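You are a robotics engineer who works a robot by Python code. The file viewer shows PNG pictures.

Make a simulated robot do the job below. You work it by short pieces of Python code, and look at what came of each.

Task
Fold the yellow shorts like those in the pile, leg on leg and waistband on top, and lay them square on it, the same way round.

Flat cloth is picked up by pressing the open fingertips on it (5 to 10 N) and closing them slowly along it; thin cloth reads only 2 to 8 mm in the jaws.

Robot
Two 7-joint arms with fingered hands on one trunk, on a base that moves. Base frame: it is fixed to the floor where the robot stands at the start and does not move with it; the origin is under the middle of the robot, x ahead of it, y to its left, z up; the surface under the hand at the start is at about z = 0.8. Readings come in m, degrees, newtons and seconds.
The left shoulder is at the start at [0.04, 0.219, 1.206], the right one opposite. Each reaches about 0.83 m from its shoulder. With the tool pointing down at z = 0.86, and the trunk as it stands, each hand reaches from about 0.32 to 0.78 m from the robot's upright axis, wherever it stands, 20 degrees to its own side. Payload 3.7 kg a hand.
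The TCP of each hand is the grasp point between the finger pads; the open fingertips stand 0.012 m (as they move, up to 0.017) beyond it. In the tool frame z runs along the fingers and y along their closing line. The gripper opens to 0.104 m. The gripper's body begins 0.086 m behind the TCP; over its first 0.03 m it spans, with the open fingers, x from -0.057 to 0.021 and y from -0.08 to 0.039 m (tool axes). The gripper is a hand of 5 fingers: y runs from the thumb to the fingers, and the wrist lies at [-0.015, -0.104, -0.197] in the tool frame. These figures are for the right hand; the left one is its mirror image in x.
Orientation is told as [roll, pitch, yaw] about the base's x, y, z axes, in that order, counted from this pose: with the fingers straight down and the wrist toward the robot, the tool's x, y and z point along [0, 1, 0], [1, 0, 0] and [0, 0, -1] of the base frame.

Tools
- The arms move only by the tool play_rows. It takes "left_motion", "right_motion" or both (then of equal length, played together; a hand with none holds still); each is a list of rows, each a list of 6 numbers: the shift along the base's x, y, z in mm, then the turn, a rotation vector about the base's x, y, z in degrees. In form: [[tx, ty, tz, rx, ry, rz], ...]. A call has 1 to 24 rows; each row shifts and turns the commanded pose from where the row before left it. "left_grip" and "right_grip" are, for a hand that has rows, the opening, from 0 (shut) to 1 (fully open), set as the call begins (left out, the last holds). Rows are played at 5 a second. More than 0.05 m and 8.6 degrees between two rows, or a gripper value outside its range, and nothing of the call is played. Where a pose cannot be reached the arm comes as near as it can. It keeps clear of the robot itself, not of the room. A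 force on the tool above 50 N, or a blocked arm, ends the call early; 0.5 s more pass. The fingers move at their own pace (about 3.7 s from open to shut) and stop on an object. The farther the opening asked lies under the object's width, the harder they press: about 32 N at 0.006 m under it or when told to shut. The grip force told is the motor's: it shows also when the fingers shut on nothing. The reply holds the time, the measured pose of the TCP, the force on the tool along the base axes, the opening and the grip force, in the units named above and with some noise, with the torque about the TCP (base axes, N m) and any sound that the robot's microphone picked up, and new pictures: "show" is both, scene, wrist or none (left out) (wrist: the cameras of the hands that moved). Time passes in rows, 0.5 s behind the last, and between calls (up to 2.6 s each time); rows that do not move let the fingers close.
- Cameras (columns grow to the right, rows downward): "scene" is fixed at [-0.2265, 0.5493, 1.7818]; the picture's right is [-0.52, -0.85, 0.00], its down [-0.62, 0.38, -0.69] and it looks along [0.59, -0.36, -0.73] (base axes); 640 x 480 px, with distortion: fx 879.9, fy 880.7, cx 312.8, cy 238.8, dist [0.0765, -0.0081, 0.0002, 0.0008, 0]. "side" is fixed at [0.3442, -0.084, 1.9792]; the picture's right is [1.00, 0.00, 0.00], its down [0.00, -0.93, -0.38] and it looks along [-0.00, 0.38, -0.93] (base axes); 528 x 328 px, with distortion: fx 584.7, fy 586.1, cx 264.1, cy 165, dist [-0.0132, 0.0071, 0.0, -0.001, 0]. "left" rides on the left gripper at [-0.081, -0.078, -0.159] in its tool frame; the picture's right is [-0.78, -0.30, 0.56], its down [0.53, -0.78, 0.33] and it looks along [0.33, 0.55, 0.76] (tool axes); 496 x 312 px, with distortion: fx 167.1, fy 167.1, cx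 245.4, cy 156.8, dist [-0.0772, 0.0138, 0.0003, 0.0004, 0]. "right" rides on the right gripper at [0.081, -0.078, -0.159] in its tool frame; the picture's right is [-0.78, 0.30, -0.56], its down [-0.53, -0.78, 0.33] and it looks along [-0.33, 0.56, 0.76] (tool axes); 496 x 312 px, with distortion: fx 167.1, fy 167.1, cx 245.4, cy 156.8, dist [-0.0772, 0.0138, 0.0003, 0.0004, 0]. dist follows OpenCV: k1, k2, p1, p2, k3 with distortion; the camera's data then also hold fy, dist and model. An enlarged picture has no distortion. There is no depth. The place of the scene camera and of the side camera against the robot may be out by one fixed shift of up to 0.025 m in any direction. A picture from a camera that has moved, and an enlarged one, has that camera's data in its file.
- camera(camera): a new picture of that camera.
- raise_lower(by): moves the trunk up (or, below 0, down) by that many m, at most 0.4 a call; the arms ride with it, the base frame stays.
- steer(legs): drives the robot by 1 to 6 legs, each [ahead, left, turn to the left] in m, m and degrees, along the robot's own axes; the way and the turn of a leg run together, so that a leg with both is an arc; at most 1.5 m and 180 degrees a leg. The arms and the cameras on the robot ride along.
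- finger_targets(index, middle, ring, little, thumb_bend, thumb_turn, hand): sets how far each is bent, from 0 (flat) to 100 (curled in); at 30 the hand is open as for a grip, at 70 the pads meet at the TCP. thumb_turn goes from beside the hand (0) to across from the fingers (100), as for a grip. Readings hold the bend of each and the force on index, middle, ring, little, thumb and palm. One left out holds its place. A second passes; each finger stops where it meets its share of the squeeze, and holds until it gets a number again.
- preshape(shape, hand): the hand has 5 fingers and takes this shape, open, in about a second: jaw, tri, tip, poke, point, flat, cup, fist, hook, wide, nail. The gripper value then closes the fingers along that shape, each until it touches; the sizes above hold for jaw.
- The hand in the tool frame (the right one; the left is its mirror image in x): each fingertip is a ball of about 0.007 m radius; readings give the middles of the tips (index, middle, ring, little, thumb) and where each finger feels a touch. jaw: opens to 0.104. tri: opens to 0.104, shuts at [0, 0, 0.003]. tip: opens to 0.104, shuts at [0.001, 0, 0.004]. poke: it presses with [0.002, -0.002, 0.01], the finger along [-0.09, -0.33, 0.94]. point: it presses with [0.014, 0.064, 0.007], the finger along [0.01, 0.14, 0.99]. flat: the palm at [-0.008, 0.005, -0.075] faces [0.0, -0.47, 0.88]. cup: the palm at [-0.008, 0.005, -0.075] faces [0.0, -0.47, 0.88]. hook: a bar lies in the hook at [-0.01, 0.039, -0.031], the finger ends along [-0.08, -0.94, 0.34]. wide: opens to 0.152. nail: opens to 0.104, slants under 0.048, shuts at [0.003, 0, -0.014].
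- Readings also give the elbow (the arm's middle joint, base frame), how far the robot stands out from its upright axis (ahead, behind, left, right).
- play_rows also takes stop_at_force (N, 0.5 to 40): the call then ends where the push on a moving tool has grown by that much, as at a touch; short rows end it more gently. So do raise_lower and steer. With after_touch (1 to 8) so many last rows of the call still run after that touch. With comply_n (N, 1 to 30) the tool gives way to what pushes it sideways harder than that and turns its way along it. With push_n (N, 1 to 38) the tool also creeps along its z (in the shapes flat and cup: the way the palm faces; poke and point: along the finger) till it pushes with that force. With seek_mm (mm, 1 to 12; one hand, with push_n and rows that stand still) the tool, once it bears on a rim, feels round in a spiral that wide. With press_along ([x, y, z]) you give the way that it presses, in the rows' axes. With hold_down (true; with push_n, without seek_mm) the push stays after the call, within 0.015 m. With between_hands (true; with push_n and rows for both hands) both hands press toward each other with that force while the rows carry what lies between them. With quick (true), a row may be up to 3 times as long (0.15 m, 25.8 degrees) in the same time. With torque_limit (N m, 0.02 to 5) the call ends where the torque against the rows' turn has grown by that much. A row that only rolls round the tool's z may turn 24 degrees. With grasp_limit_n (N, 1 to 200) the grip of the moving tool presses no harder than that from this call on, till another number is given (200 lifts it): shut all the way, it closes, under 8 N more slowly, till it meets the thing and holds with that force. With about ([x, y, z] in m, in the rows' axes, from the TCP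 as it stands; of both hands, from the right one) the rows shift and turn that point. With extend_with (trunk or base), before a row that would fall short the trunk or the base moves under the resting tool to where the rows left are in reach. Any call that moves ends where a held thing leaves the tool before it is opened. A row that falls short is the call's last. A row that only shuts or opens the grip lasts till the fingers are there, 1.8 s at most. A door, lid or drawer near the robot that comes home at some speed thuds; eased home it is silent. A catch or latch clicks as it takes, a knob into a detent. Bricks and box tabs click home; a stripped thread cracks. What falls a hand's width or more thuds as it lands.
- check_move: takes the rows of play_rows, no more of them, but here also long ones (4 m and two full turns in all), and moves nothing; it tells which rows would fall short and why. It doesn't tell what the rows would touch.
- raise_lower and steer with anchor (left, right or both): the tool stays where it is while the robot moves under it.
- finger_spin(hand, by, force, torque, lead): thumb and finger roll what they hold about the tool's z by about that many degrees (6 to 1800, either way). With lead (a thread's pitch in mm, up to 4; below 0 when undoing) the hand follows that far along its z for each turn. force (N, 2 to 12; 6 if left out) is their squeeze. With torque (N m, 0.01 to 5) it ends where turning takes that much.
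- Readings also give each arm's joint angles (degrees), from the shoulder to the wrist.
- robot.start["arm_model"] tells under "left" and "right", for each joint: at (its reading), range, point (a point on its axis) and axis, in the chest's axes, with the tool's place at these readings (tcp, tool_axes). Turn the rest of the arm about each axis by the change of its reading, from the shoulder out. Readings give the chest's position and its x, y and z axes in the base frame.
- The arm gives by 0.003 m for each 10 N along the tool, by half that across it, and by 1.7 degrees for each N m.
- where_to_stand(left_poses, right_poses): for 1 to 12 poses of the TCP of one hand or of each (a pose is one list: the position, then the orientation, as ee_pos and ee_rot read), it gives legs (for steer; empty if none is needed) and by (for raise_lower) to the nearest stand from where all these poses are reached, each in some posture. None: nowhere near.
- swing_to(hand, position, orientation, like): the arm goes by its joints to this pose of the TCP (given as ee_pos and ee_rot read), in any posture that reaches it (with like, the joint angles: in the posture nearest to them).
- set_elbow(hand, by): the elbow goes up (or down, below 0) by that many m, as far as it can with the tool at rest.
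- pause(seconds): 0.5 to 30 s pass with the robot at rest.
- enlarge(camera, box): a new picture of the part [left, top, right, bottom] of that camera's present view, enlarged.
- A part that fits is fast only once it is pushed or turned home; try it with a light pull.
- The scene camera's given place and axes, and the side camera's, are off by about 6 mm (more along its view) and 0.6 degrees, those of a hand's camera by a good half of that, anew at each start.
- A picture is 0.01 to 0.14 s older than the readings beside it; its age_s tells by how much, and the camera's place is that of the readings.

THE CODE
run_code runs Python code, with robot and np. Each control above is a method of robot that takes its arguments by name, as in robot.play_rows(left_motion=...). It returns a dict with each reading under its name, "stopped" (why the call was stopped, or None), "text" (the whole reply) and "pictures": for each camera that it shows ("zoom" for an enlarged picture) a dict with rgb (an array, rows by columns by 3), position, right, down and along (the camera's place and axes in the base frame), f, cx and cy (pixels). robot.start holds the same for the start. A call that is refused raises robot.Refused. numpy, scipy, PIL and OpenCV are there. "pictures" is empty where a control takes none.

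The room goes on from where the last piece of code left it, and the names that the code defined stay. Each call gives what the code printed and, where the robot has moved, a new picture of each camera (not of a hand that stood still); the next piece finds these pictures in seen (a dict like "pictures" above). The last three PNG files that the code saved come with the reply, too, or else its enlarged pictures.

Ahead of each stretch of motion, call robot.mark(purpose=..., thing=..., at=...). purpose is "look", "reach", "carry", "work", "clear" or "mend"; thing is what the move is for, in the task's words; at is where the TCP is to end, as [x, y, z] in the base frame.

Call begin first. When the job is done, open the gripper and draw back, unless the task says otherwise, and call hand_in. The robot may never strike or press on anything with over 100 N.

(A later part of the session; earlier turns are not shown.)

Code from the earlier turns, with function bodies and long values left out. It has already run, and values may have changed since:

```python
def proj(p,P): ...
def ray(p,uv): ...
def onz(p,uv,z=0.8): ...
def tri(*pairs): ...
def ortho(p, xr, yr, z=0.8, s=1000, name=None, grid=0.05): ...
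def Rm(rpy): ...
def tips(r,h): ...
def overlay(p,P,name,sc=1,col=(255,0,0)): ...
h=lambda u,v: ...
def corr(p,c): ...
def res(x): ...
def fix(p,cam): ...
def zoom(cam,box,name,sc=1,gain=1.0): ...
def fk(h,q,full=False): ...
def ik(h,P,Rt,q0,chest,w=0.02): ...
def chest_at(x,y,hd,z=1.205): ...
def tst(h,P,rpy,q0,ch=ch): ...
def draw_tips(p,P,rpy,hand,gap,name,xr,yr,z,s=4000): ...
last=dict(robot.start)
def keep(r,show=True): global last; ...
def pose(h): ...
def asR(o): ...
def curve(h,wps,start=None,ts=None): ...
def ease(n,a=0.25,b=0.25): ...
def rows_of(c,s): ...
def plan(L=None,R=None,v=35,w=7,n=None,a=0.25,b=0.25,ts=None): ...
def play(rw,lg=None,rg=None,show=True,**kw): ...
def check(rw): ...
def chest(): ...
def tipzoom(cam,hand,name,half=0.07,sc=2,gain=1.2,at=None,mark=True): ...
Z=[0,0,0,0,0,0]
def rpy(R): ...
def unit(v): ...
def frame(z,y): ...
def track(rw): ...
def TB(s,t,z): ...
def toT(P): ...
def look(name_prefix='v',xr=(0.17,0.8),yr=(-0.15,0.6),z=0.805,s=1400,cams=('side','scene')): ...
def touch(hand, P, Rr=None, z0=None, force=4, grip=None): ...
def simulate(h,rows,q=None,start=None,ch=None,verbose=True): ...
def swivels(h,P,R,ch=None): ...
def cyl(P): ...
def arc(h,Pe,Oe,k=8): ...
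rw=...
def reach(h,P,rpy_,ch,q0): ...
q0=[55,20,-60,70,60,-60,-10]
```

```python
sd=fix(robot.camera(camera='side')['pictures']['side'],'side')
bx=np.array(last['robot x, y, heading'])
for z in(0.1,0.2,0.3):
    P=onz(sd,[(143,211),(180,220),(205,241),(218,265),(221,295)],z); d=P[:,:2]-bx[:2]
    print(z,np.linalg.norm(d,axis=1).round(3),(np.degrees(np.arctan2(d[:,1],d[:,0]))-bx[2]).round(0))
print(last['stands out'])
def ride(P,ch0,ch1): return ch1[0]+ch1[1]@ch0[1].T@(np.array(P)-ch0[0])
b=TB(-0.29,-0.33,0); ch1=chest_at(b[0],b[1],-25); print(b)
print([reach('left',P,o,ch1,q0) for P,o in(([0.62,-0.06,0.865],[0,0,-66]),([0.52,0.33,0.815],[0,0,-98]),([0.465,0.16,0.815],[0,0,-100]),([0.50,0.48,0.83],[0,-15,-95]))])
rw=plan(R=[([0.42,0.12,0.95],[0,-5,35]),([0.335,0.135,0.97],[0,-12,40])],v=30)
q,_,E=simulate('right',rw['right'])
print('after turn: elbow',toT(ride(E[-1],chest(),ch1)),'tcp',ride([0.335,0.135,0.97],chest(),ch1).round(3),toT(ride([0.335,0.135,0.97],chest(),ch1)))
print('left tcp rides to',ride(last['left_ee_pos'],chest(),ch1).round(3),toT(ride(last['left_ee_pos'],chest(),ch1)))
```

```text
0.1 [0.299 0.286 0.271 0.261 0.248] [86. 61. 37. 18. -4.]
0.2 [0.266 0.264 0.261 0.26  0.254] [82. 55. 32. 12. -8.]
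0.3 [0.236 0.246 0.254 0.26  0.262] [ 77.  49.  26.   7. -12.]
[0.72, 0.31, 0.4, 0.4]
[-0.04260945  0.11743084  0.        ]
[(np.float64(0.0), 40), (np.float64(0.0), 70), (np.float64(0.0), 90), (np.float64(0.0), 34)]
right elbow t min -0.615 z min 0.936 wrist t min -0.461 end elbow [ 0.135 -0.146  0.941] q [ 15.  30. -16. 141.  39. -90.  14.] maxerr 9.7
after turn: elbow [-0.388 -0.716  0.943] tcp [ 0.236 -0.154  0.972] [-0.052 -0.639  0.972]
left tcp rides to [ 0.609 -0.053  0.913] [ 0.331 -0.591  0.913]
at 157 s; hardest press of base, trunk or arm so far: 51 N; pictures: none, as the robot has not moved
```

```python
for P,o in(([0.38,0.25,0.95],[0,-12,20]),([0.38,0.25,0.95],[0,-20,5]),([0.39,0.27,0.94],[0,-15,10])):
    rw=plan(R=[(P,o)],v=30)
    q,_,E=simulate('right',rw['right'])
    cp,cR=chest(); pts=fk('right',q,True)[2]@cR.T+cp
    print('   after turn: elbow',toT(ride(E[-1],chest(),ch1)),'wrist',toT(ride(pts[5],chest(),ch1)),'tcp',ride(P,chest(),ch1).round(3),toT(ride(P,chest(),ch1)))
    check(rw)
```

```text
right elbow t min -0.567 z min 0.920 wrist t min -0.442 end elbow [ 0.165 -0.009  0.92 ] q [ 24.   7. -42. 127.  -5. -98.  32.] maxerr 0.0
   after turn: elbow [-0.274 -0.634  0.921] wrist [-0.081 -0.543  1.123] tcp [ 0.337 -0.083  0.952] [ 0.058 -0.582  0.952]
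8 rows: every row is in reach
right fingertips at the last pose, as now bent (base frame): [[0.397, 0.263, 0.95], [0.403, 0.247, 0.95], [0.408, 0.232, 0.954], [0.413, 0.217, 0.966], [0.362, 0.244, 0.943]]
right elbow t min -0.566 z min 0.908 wrist t min -0.441 end elbow [0.139 0.012 0.908] q [ 19.   3. -49. 126. -28. -98.  42.] maxerr 0.0
   after turn: elbow [-0.28  -0.601  0.91 ] wrist [-0.085 -0.495  1.101] tcp [ 0.337 -0.083  0.952] [ 0.058 -0.582  0.952]
8 rows: every row is in reach
right fingertips at the last pose, as now bent (base frame): [[0.4, 0.258, 0.953], [0.401, 0.242, 0.953], [0.401, 0.226, 0.957], [0.401, 0.209, 0.969], [0.362, 0.249, 0.94]]
right elbow t min -0.565 z min 0.916 wrist t min -0.440 end elbow [0.156 0.02  0.916] q [ 23.   2. -47. 121. -19. -98.  39.] maxerr 0.0
   after turn: elbow [-0.262 -0.606  0.918] wrist [-0.059 -0.507  1.105] tcp [ 0.357 -0.072  0.942] [ 0.079 -0.574  0.942]
8 rows: every row is in reach
right fingertips at the last pose, as now bent (base frame): [[0.409, 0.28, 0.941], [0.412, 0.263, 0.941], [0.414, 0.247, 0.945], [0.416, 0.231, 0.957], [0.371, 0.267, 0.932]]
at 157 s; hardest press of base, trunk or arm so far: 51 N; pictures: scene, side
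```

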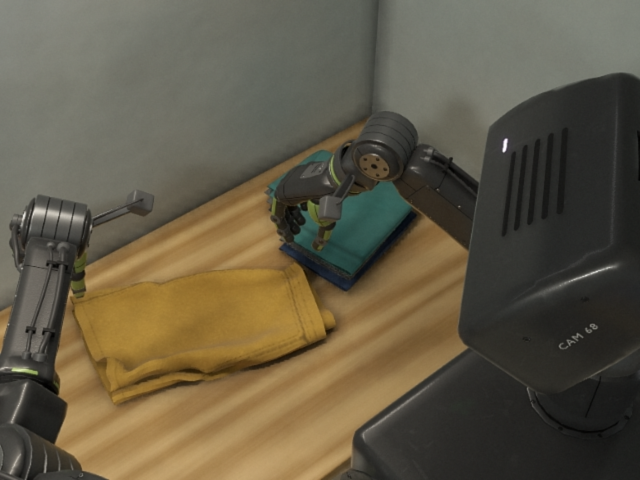

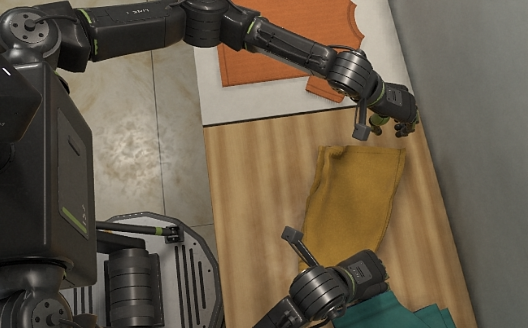

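```python
robot.mark(purpose='clear',thing='right hand out of the way',at=[0.38,0.25,0.95])
r=play(plan(R=[([0.38,0.25,0.95],[0,-20,5])],v=30))
e=toT(ride(last['right_elbow'],chest(),ch1)); print('elbow after turn',e)
V0=look(name_prefix='w',yr=(0.02,0.55),xr=(0.33,0.72),s=2000,z=0.812)
j1=zoom('scene',[270,250,350,350],'j1.png',2,1.3)
if e[1]>-0.63:
    robot.mark(purpose='reach',thing='waistband of the yellow shorts',at=[0.468,0.168,0.815])
    r=keep(robot.steer(legs=[[0.019,-0.093,-33.5]],anchor='left'))
    print(toT(last['right_elbow']),toT(last['right_ee_pos']))
```

```text
left [0.5901 0.4254 0.9093] [0.1, 0.1, 0.0] F [0.0, -0.2, -0.2] gap 0.0274 gf 0.1 ff [0.1, 0.1, 0.0, 0.0, 0.1, 0.1] 
   q [66.1, 21.1, -63.8, 65.6, 43.1, -63.5, 33.4] elb [0.2201, 0.5681, 1.0911]
right [0.3807 0.2512 0.9503] [-0.1, -19.8, 5.3] F [0.0, -1.5, -0.3] gap 0.0259 gf 0.1 ff [0.0, 0.0, 0.1, 0.0, 0.0, 0.1] 
   q [21.9, 5.3, -50.8, 126.1, -25.6, -99.8, 44.6] elb [0.151, 0.0029, 0.9149]
t 159.1 stopped None base [-0.0483, 0.2109, 8.5] chest [-0.0477, 0.2097, 1.2044]
["right joints allow a turn about the tool's z of: [30.0, -280.0]", 'hardest press of base, trunk or arm so far: 51 N', 'stops so far: 1']
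elbow after turn [-0.277 -0.617  0.916]
left [0.5893 0.427  0.9095] [-0.1, -0.1, -0.1] F [-0.1, 0.2, 0.2] gap 0.0274 gf 0.0 ff [0.1, 0.0, 0.1, 0.0, 0.0, 0.0] 
   q [38.2, 89.4, -55.5, 96.9, 59.2, -43.9, 48.2] elb [0.2369, 0.5758, 1.1961]
right [ 0.3376 -0.0855  0.9502] [-0.1, -19.8, -28.0] F [-1.1, -1.1, -0.3] gap 0.0259 gf 0.1 ff [0.0, 0.0, 0.0, 0.0, 0.0, 0.0] 
   q [21.9, 5.4, -50.5, 126.1, -25.2, -99.7, 44.5] elb [0.0099, -0.168, 0.915]
t 164.2 stopped None base [-0.0442, 0.1156, -24.9] chest [-0.0432, 0.1173, 1.2037]
['hardest press of base, trunk or arm so far: 51 N', 'stops so far: 1']
[-0.278 -0.62   0.915] [ 0.058 -0.584  0.95 ]
at 164 s; hardest press of base, trunk or arm so far: 51 N; pictures: scene, right, side, w_side.png, w_scene.png, j1.png
```

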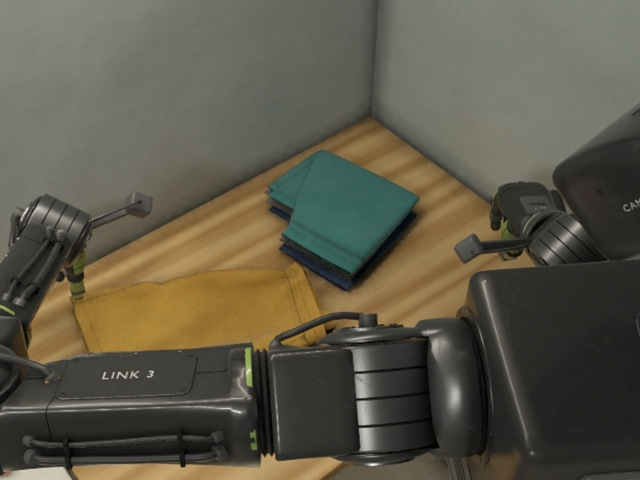

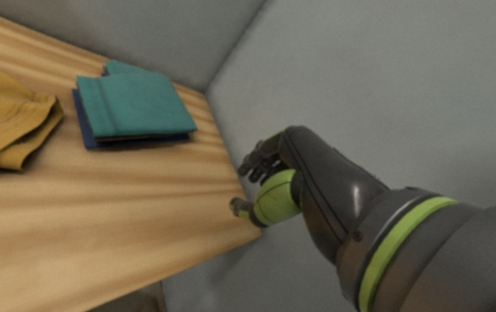

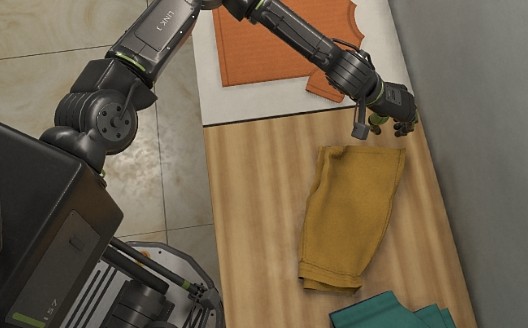

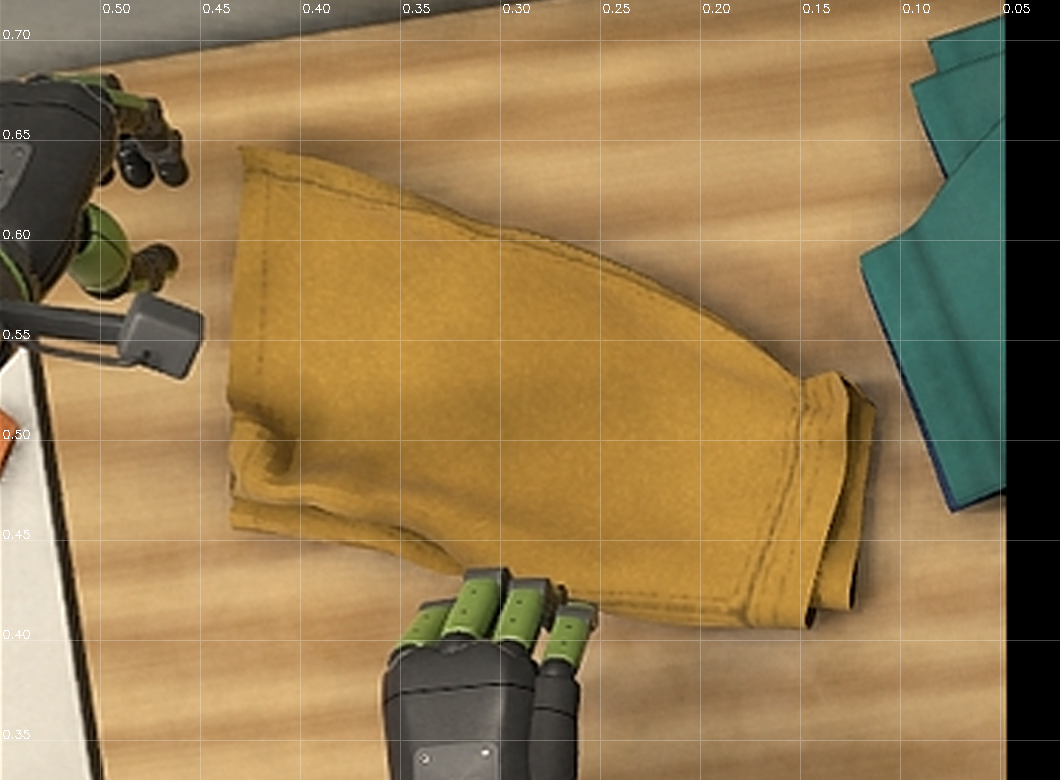

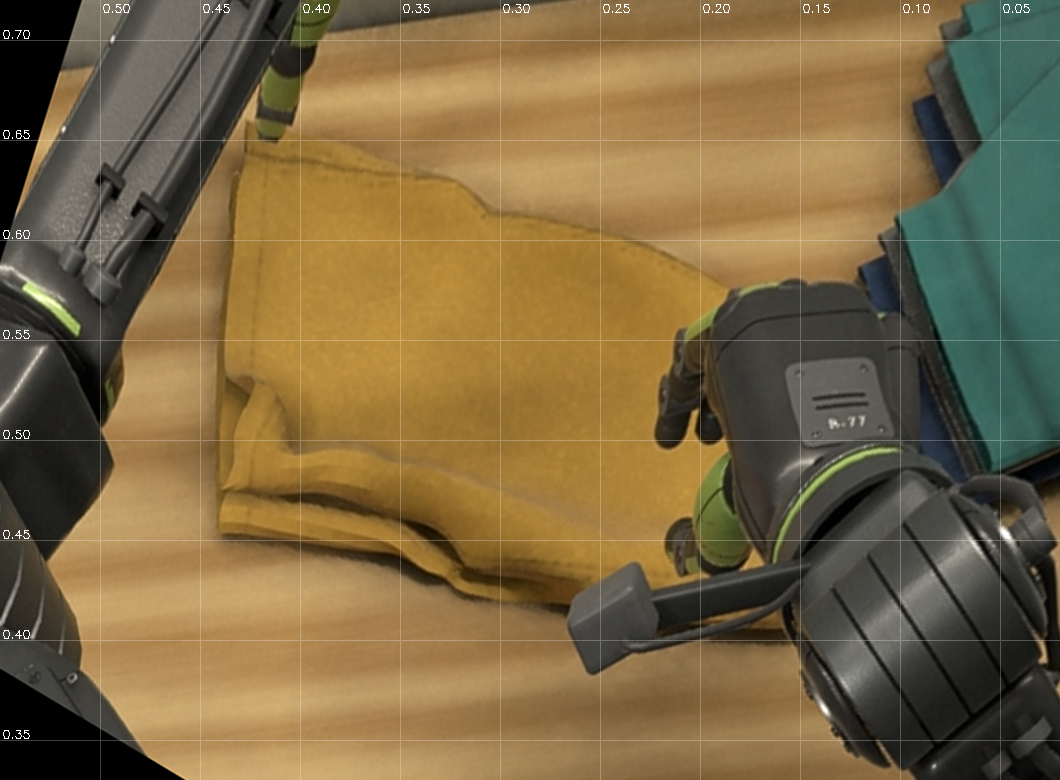

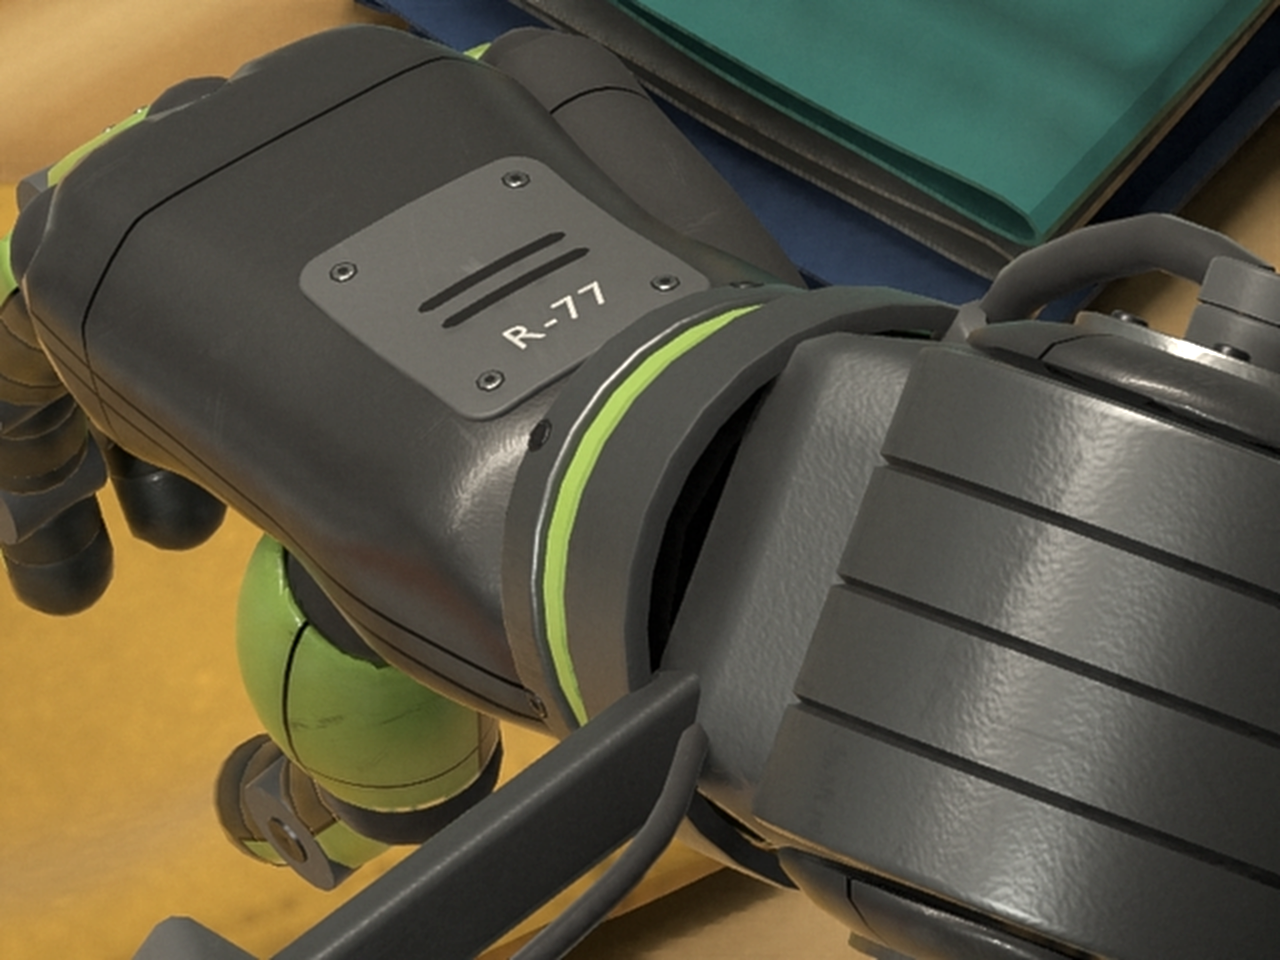

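```python
j1=zoom('side',[290,245,380,302],'j1.png',2,1.4)
j2=zoom('right',[0,60,110,190],'j2.png',2,1.5)
j3=zoom('right',[60,45,210,165],'j3.png',3,1.4)
```

```text
at 164 s; hardest press of base, trunk or arm so far: 51 N; pictures: j1.png, j2.png, j3.png
```

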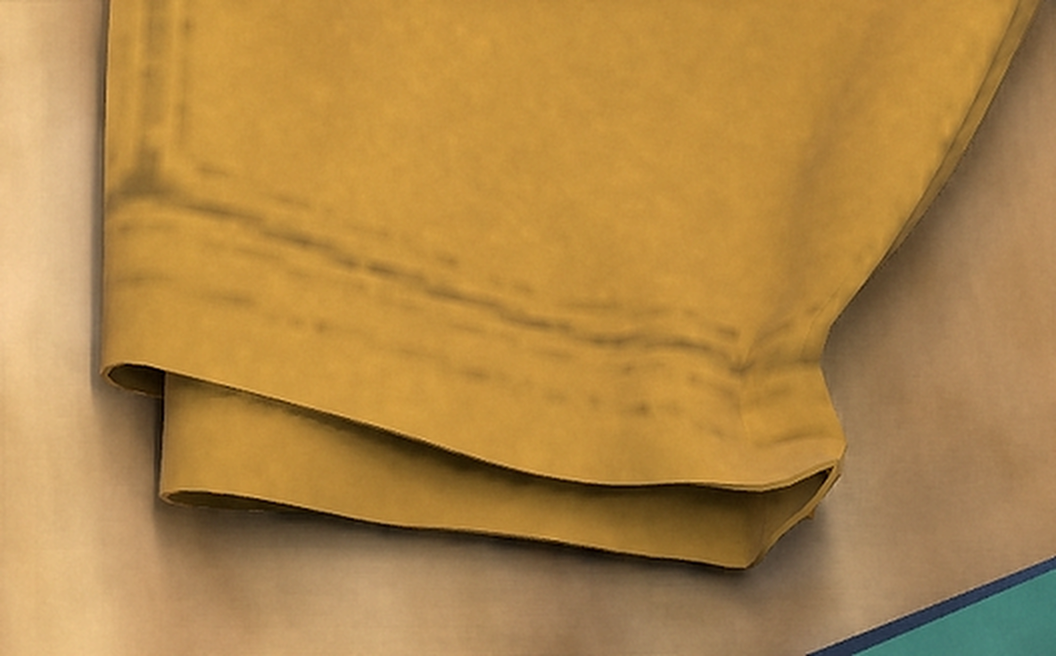

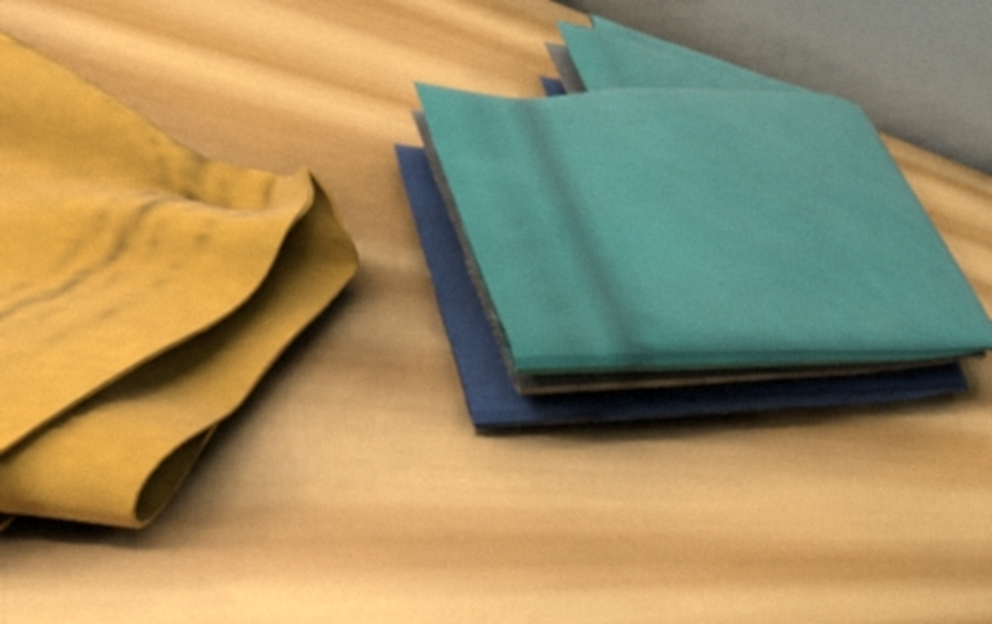

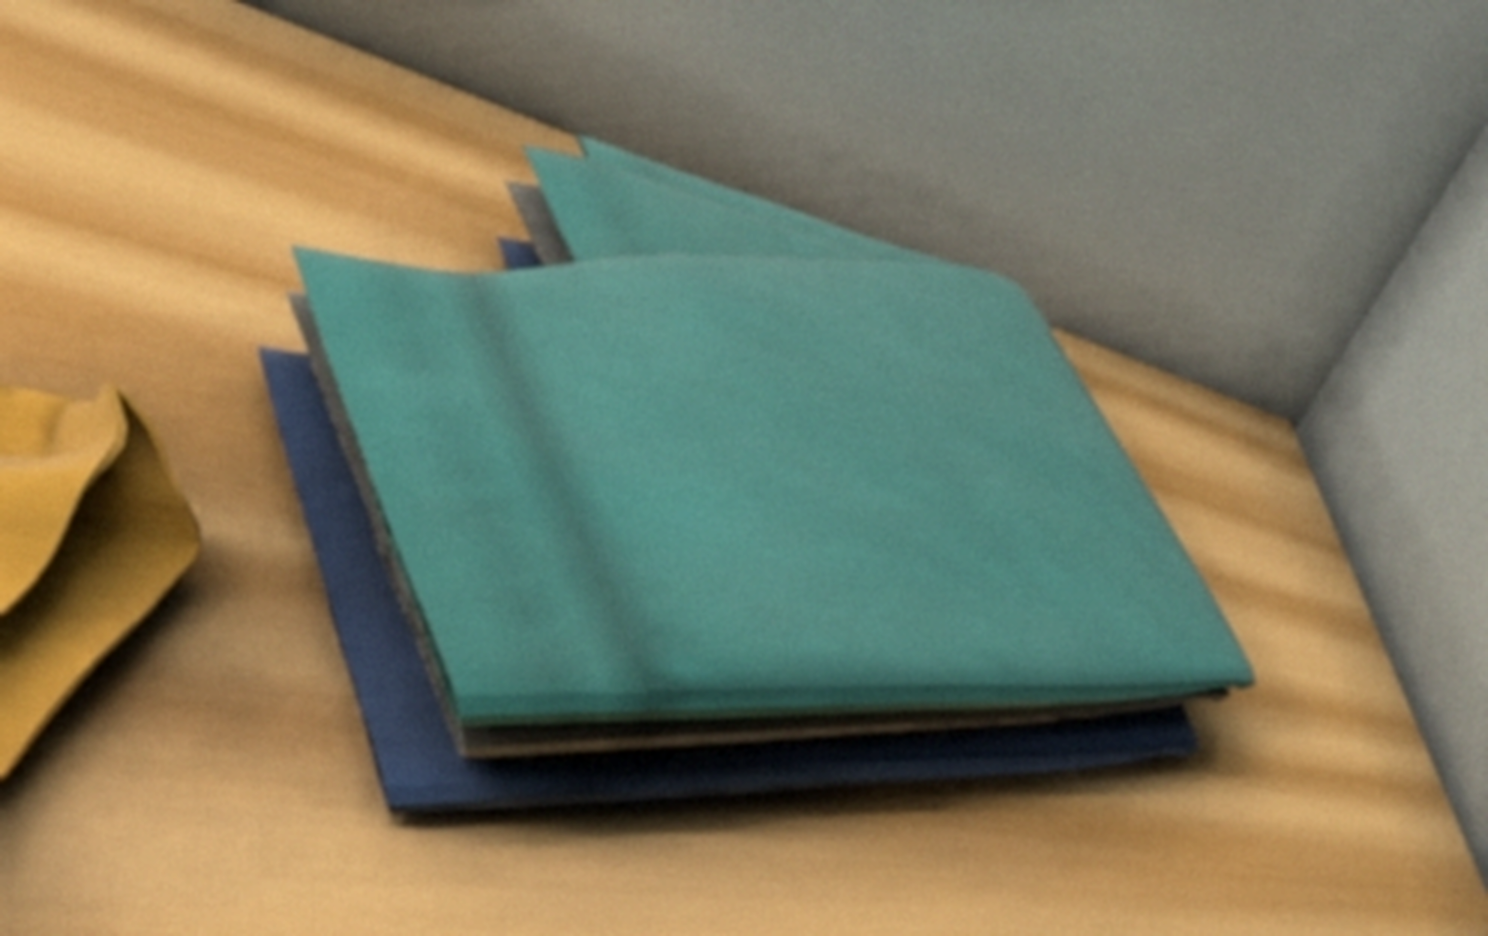

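```python
print(onz(j1,[(450,455),(450,528)],0.815).round(3), tri((j1,(162,497)),(j2,(140,520))), tri((j1,(745,568)),(j2,(356,268))))
G6=np.array([0.464,0.152,0.805]); O6=[0,0,-98]
rw=plan(L=[([0.52,0.27,0.92],[0,0,-58]),([0.466,0.158,0.88],[0,0,-94]),([0.464,0.152,0.848],O6)],v=32,w=7.5,b=0.35)
_=simulate('left',rw['left']); check(rw)
robot.mark(purpose='reach',thing='waistband of the yellow shorts',at=[0.464,0.152,0.814])
r=play(rw,lg=0.33)
k1=tipzoom('left','left','k1.png',0.07,gain=1.5)
k2=tipzoom('right','left','k2.png',0.07,gain=1.5)
```

```text
[[0.466 0.13  0.815]
 [0.465 0.118 0.815]] (array([0.4159, 0.1196, 0.8165]), [0.0033, 0.0033]) (array([0.5157, 0.108 , 0.8158]), [0.0029, 0.0029])
left elbow t min -0.020 z min 1.085 wrist t min -0.271 end elbow [0.313 0.481 1.085] q [ 44.  59. -57.  95.  96. -58. -52.] maxerr 0.0
19 rows: every row is in reach
left fingertips at the last pose, as now bent (base frame): [[0.455, 0.132, 0.844], [0.472, 0.13, 0.844], [0.488, 0.128, 0.847], [0.503, 0.124, 0.86], [0.467, 0.172, 0.845]]
left [0.4641 0.1516 0.849 ] [-0.2, -0.1, -98.0] F [0.0, -0.1, 0.4] gap 0.0353 gf 0.1 ff [0.1, 0.0, 0.0, 0.0, 0.1, 0.0] 
   q [43.7, 59.2, -56.4, 95.5, 96.0, -58.6, -51.9] elb [0.313, 0.482, 1.084]
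right [ 0.3377 -0.0852  0.9503] [-0.1, -19.8, -28.0] F [-0.8, -1.1, -0.7] gap 0.0259 gf 0.0 ff [0.0, 0.0, 0.0, 0.1, 0.1, 0.0] 
   q [21.9, 5.4, -50.6, 126.1, -25.4, -99.8, 44.5] elb [0.0099, -0.168, 0.915]
t 169.0 stopped None base [-0.0442, 0.1156, -24.9] chest [-0.043, 0.1165, 1.2039]
["left joints allow a turn about the tool's z of: [140.0, -130.0]", 'hardest press of base, trunk or arm so far: 51 N', 'stops so far: 1']
at 169 s; hardest press of base, trunk or arm so far: 51 N; pictures: scene, left, side, k1.png, k2.png
```

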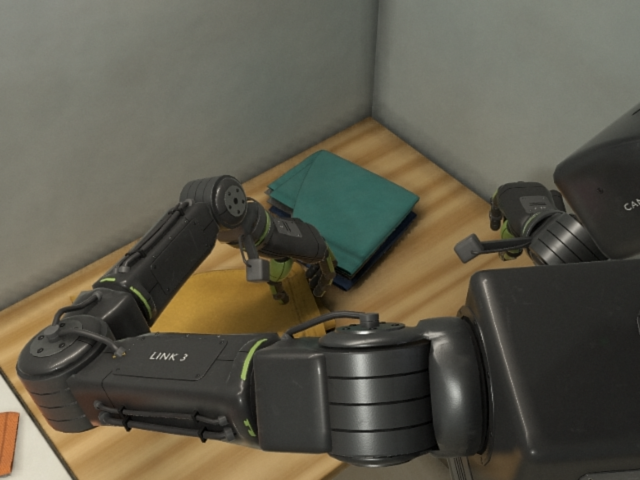

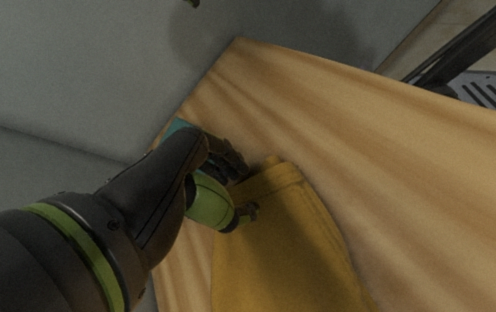

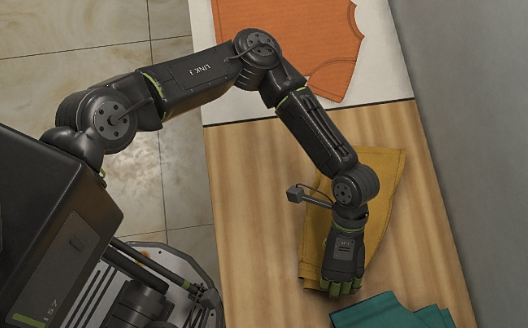

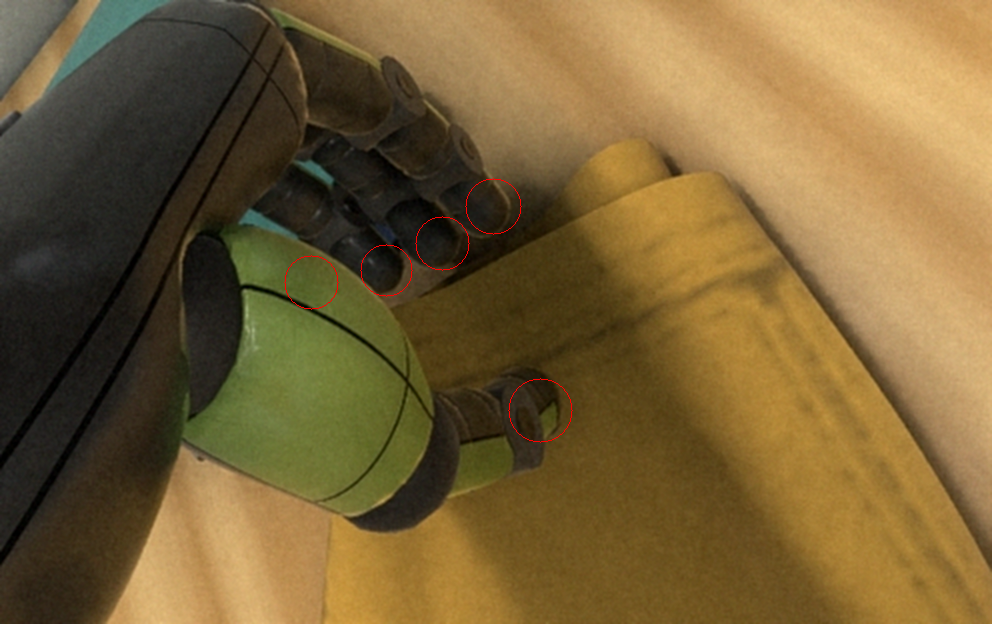

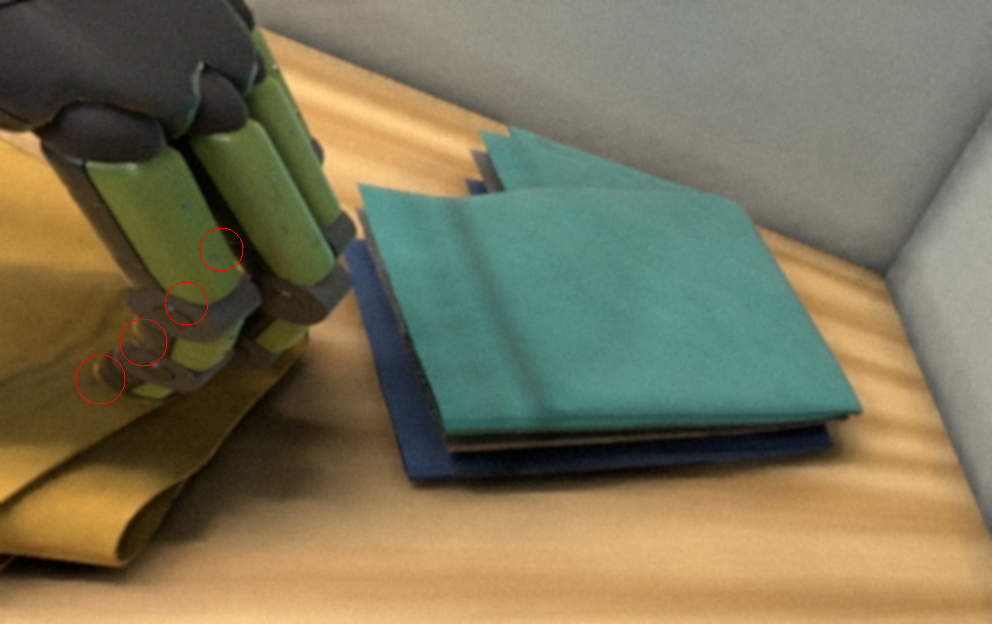

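```python
r=play({'left':[[0,1,-8,0,0,0],[0,0,-10,0,0,0]]+[[0,0,-4,0,0,0]]*7},stop_at_force=5)
k1=tipzoom('left','left','k1.png',0.06,gain=1.8,mark=False)
k2=tipzoom('right','left','k2.png',0.05,gain=1.8,mark=False)
```

```text
left [0.4641 0.1514 0.8151] [-0.2, -0.2, -98.0] F [-0.3, 0.1, 3.4] gap 0.0313 gf 0.1 ff [0.0, 0.0, 0.1, 0.1, 0.1, 0.0] 
   q [40.7, 57.0, -56.9, 91.8, 95.2, -56.0, -55.4] elb [0.3099, 0.475, 1.0698]
right [ 0.3379 -0.0853  0.9504] [-0.1, -19.8, -28.0] F [-0.9, -0.8, -0.5] gap 0.0259 gf 0.1 ff [0.0, 0.1, 0.1, 0.0, 0.0, 0.0] 
   q [21.9, 5.3, -50.6, 126.1, -25.4, -99.7, 44.5] elb [0.0099, -0.168, 0.915]
t 171.5 stopped stopped in row 8 (left hand): the force on the tool changed by as much as was asked; the commanded pose now lies on the row's line, as far along as the tool got base [-0.0442, 0.1156, -24.9] chest [-0.0432, 0.1165, 1.2039]
["left joints allow a turn about the tool's z of: [140.0, -140.0]", 'hardest press of base, trunk or arm so far: 51 N', 'stops so far: 1', "stopped in row 8 (left hand): the force on the tool changed by as much as was asked; the commanded pose now lies on the row's line, as far along as the tool got"]
at 172 s; hardest press of base, trunk or arm so far: 51 N; pictures: scene, left, side, k1.png, k2.png
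```

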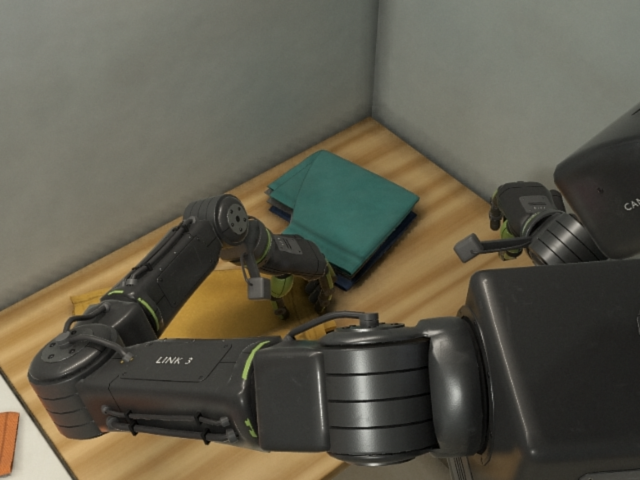

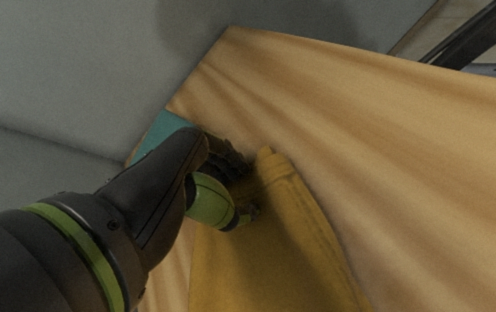

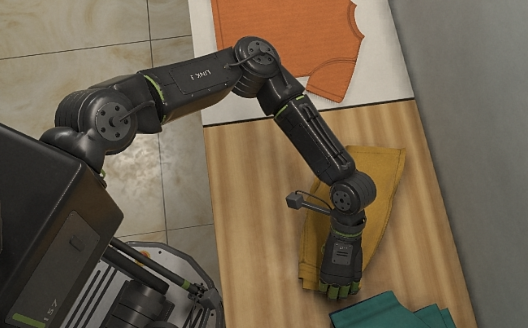

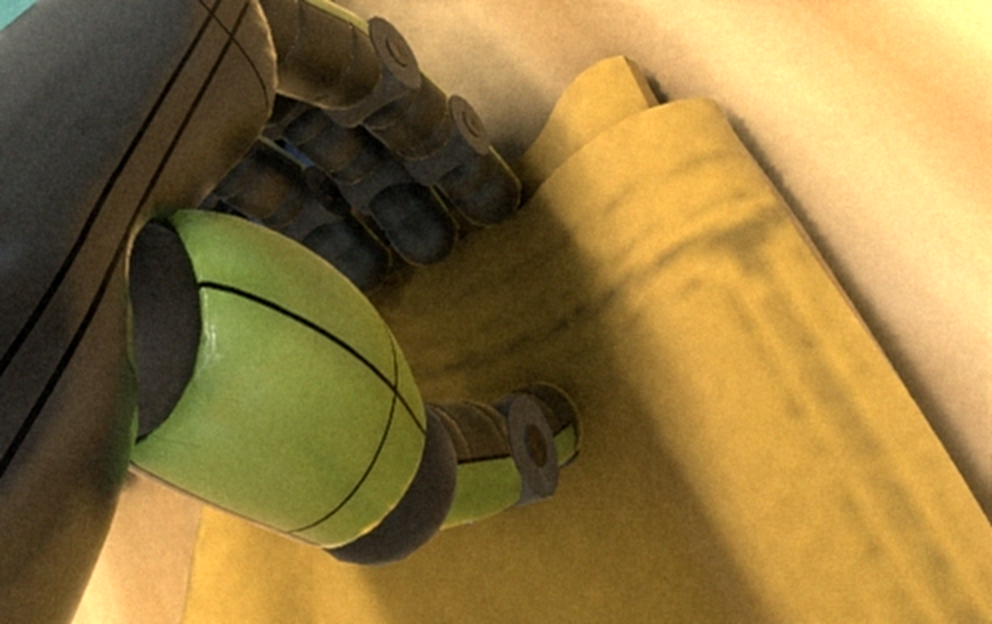

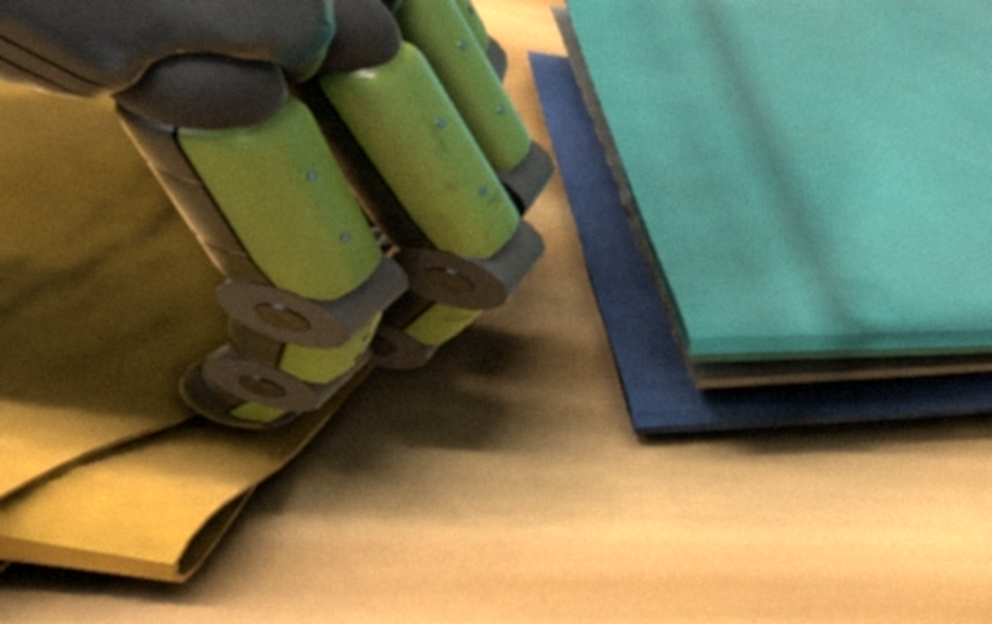

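```python
r=play({'left':[Z]*9},lg=0.0,push_n=7)
print(last['left_fingertips'])
k1=tipzoom('left','left','k1.png',0.06,gain=1.8,mark=False)
robot.mark(purpose='work',thing='yellow shorts (fold the waistband on top)',at=[0.50,0.48,0.835])
r=play(plan(L=[([0.464,0.156,0.84],O6),([0.466,0.172,0.875],O6)],v=14,b=0.3))
k2=tipzoom('right','left','k2.png',0.08,gain=1.8,mark=False)
k3=tipzoom('side','left','k3.png',0.1,gain=1.6,mark=False,at=[0.465,0.16,0.85])
```

```text
left [0.464 0.151 0.815] [-0.1, -0.3, -98.1] F [-1.3, -0.1, 7.6] gap 0.0 gf 32.4 ff [0.0, 0.0, 0.0, 0.0, 0.0, 0.0] 
   q [40.6, 56.9, -56.7, 91.6, 95.3, -55.9, -55.8] elb [0.3099, 0.4749, 1.069]
right [ 0.3373 -0.0852  0.9505] [-0.1, -19.8, -28.0] F [-1.1, -1.3, -0.5] gap 0.0259 gf 0.0 ff [0.1, 0.0, 0.0, 0.0, 0.0, 0.1] 
   q [21.9, 5.3, -50.6, 126.0, -25.3, -99.7, 44.5] elb [0.0099, -0.168, 0.915]
t 175.1 stopped None base [-0.0442, 0.1156, -24.9] chest [-0.0442, 0.1164, 1.204]
["left joints allow a turn about the tool's z of: [140.0, -140.0]", 'hardest press of base, trunk or arm so far: 51 N', 'stops so far: 1']
[[-0.006, 0.0043, 0.0046], [0.0124, 0.0058, 0.004], [0.0275, 0.0001, 0.0004], [0.0434, 0.0015, -0.0119], [0.0035, -0.0073, 0.0025]]
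left [0.4656 0.1728 0.8723] [-0.1, 0.3, -98.0] F [-0.5, -0.6, 0.4] gap 0.0 gf 31.8 ff [0.1, 0.1, 0.1, 0.0, 0.1, 0.0] 
   q [43.5, 63.0, -53.5, 97.8, 98.2, -61.3, -52.4] elb [0.306, 0.497, 1.0982]
right [ 0.3377 -0.0853  0.9503] [-0.1, -19.8, -28.0] F [-0.9, -1.1, -0.5] gap 0.0259 gf 0.1 ff [0.0, 0.1, 0.1, 0.0, 0.0, 0.1] 
   q [21.9, 5.4, -50.6, 126.1, -25.3, -99.8, 44.5] elb [0.0099, -0.168, 0.915]
t 176.8 stopped None base [-0.0442, 0.1156, -24.9] chest [-0.0431, 0.1167, 1.2041]
["left joints allow a turn about the tool's z of: [140.0, -130.0]", 'hardest press of base, trunk or arm so far: 51 N', 'stops so far: 1']
at 177 s; hardest press of base, trunk or arm so far: 51 N; pictures: scene, left, side, k1.png, k2.png, k3.png
```

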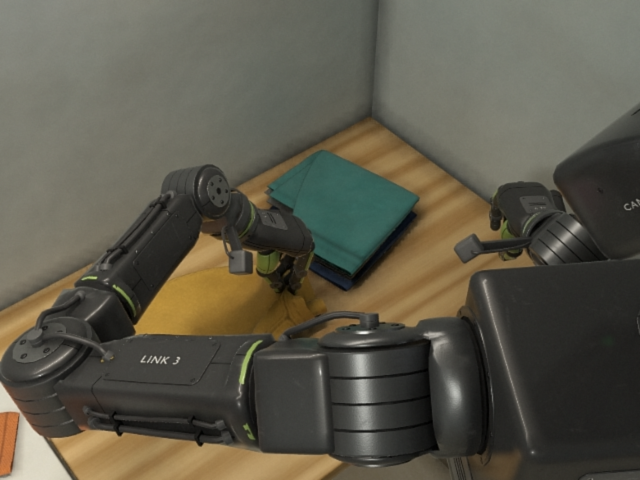

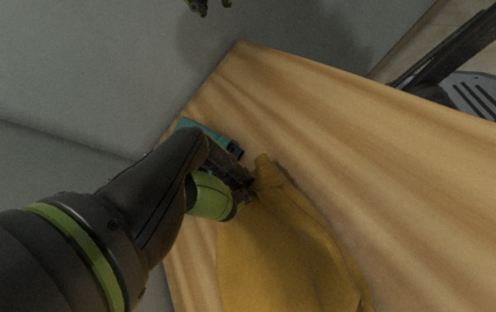

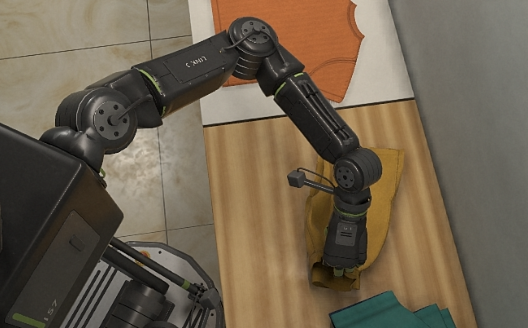

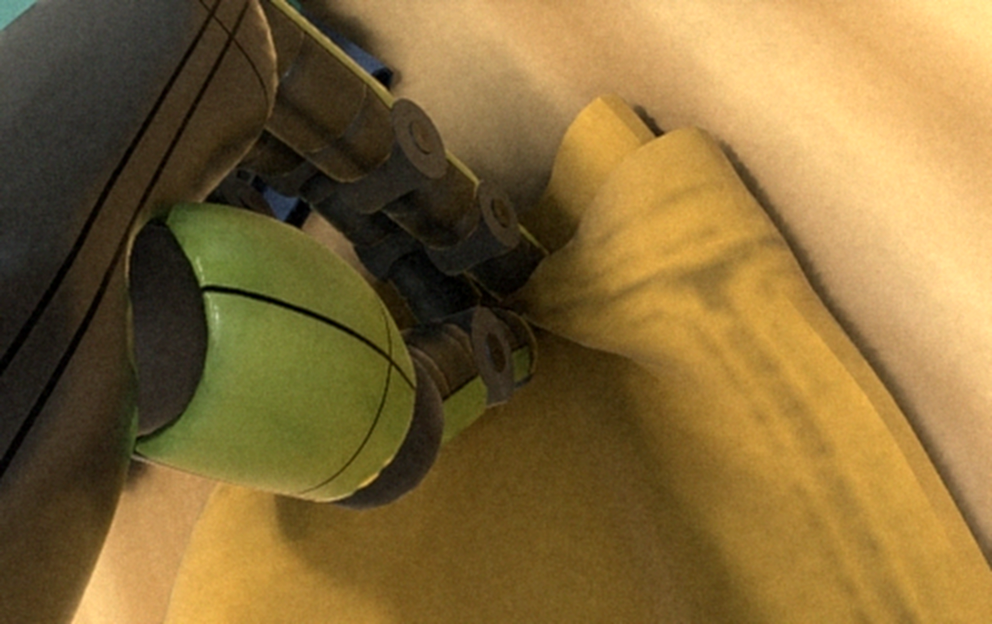

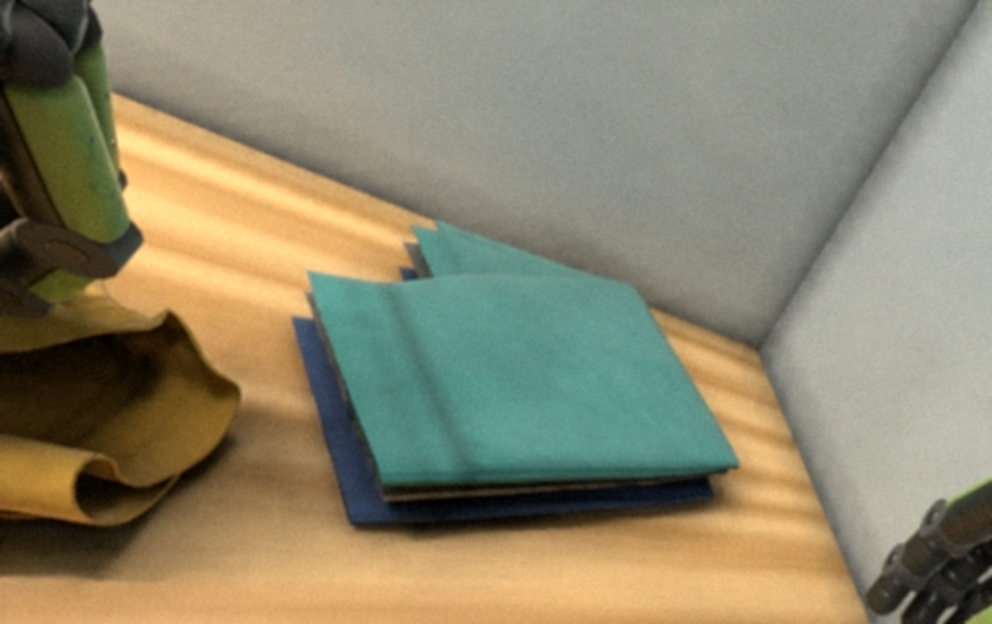

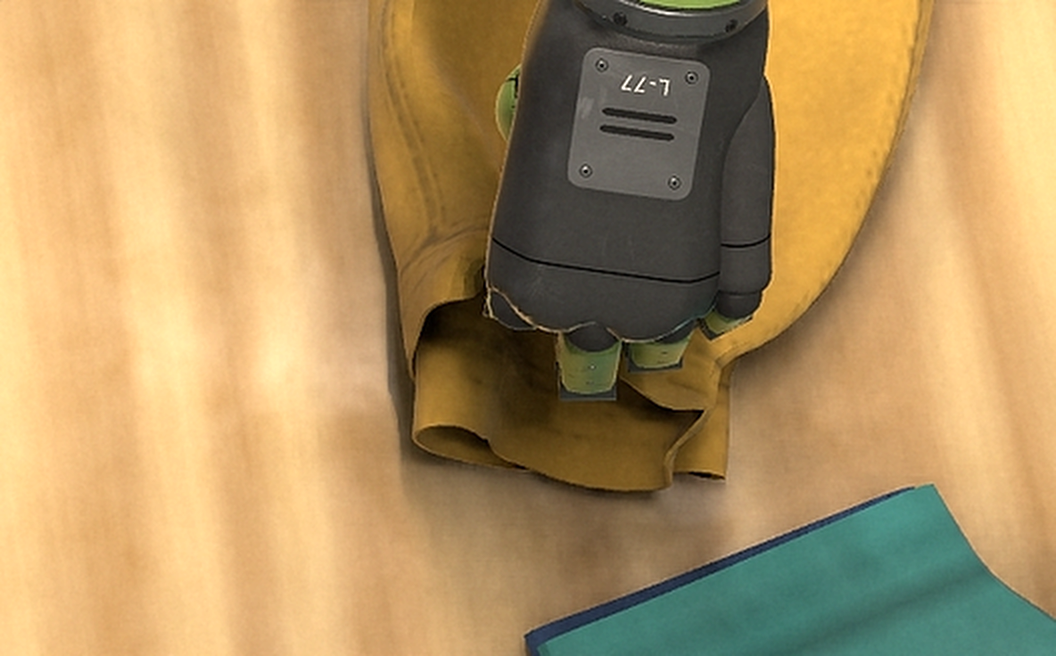

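```python
robot.mark(purpose='mend',thing='waistband of the yellow shorts (only the top layer was held)',at=[0.464,0.149,0.817])
r=play(plan(L=[([0.464,0.153,0.842],O6),([0.4635,0.146,0.8175],O6)],v=14,b=0.5),show=False)
r=play({'left':[Z]*6+[[0,0,6,0,0,0],[0,0,12,0,0,0],[0,0,8,0,0,0]]},lg=0.5)
k1=tipzoom('left','left','k1.png',0.08,gain=1.8,mark=False)
k2=zoom('right',[0,60,110,190],'k2.png',2,1.6)
k3=zoom('side',[290,245,380,302],'k3.png',2,1.5)
```

```text
left [0.464  0.1464 0.8433] [0.4, 0.0, -98.0] F [-0.3, -0.3, 0.2] gap 0.0522 gf 0.1 ff [0.0, 0.1, 0.0, 0.1, 0.0, 0.0] 
   q [42.1, 57.9, -54.8, 95.3, 93.8, -58.7, -51.4] elb [0.312, 0.478, 1.077]
right [ 0.3377 -0.0853  0.9503] [-0.1, -19.8, -28.0] F [-1.0, -1.1, -0.7] gap 0.0259 gf 0.0 ff [0.0, 0.1, 0.1, 0.1, 0.0, 0.0] 
   q [21.9, 5.4, -50.6, 126.1, -25.4, -99.8, 44.5] elb [0.0099, -0.168, 0.915]
t 181.7 stopped None base [-0.0442, 0.1156, -24.9] chest [-0.043, 0.1166, 1.2038]
["left joints allow a turn about the tool's z of: [140.0, -130.0]", 'hardest press of base, trunk or arm so far: 51 N', 'stops so far: 1']
at 182 s; hardest press of base, trunk or arm so far: 51 N; pictures: scene, left, side, k1.png, k2.png, k3.png
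```

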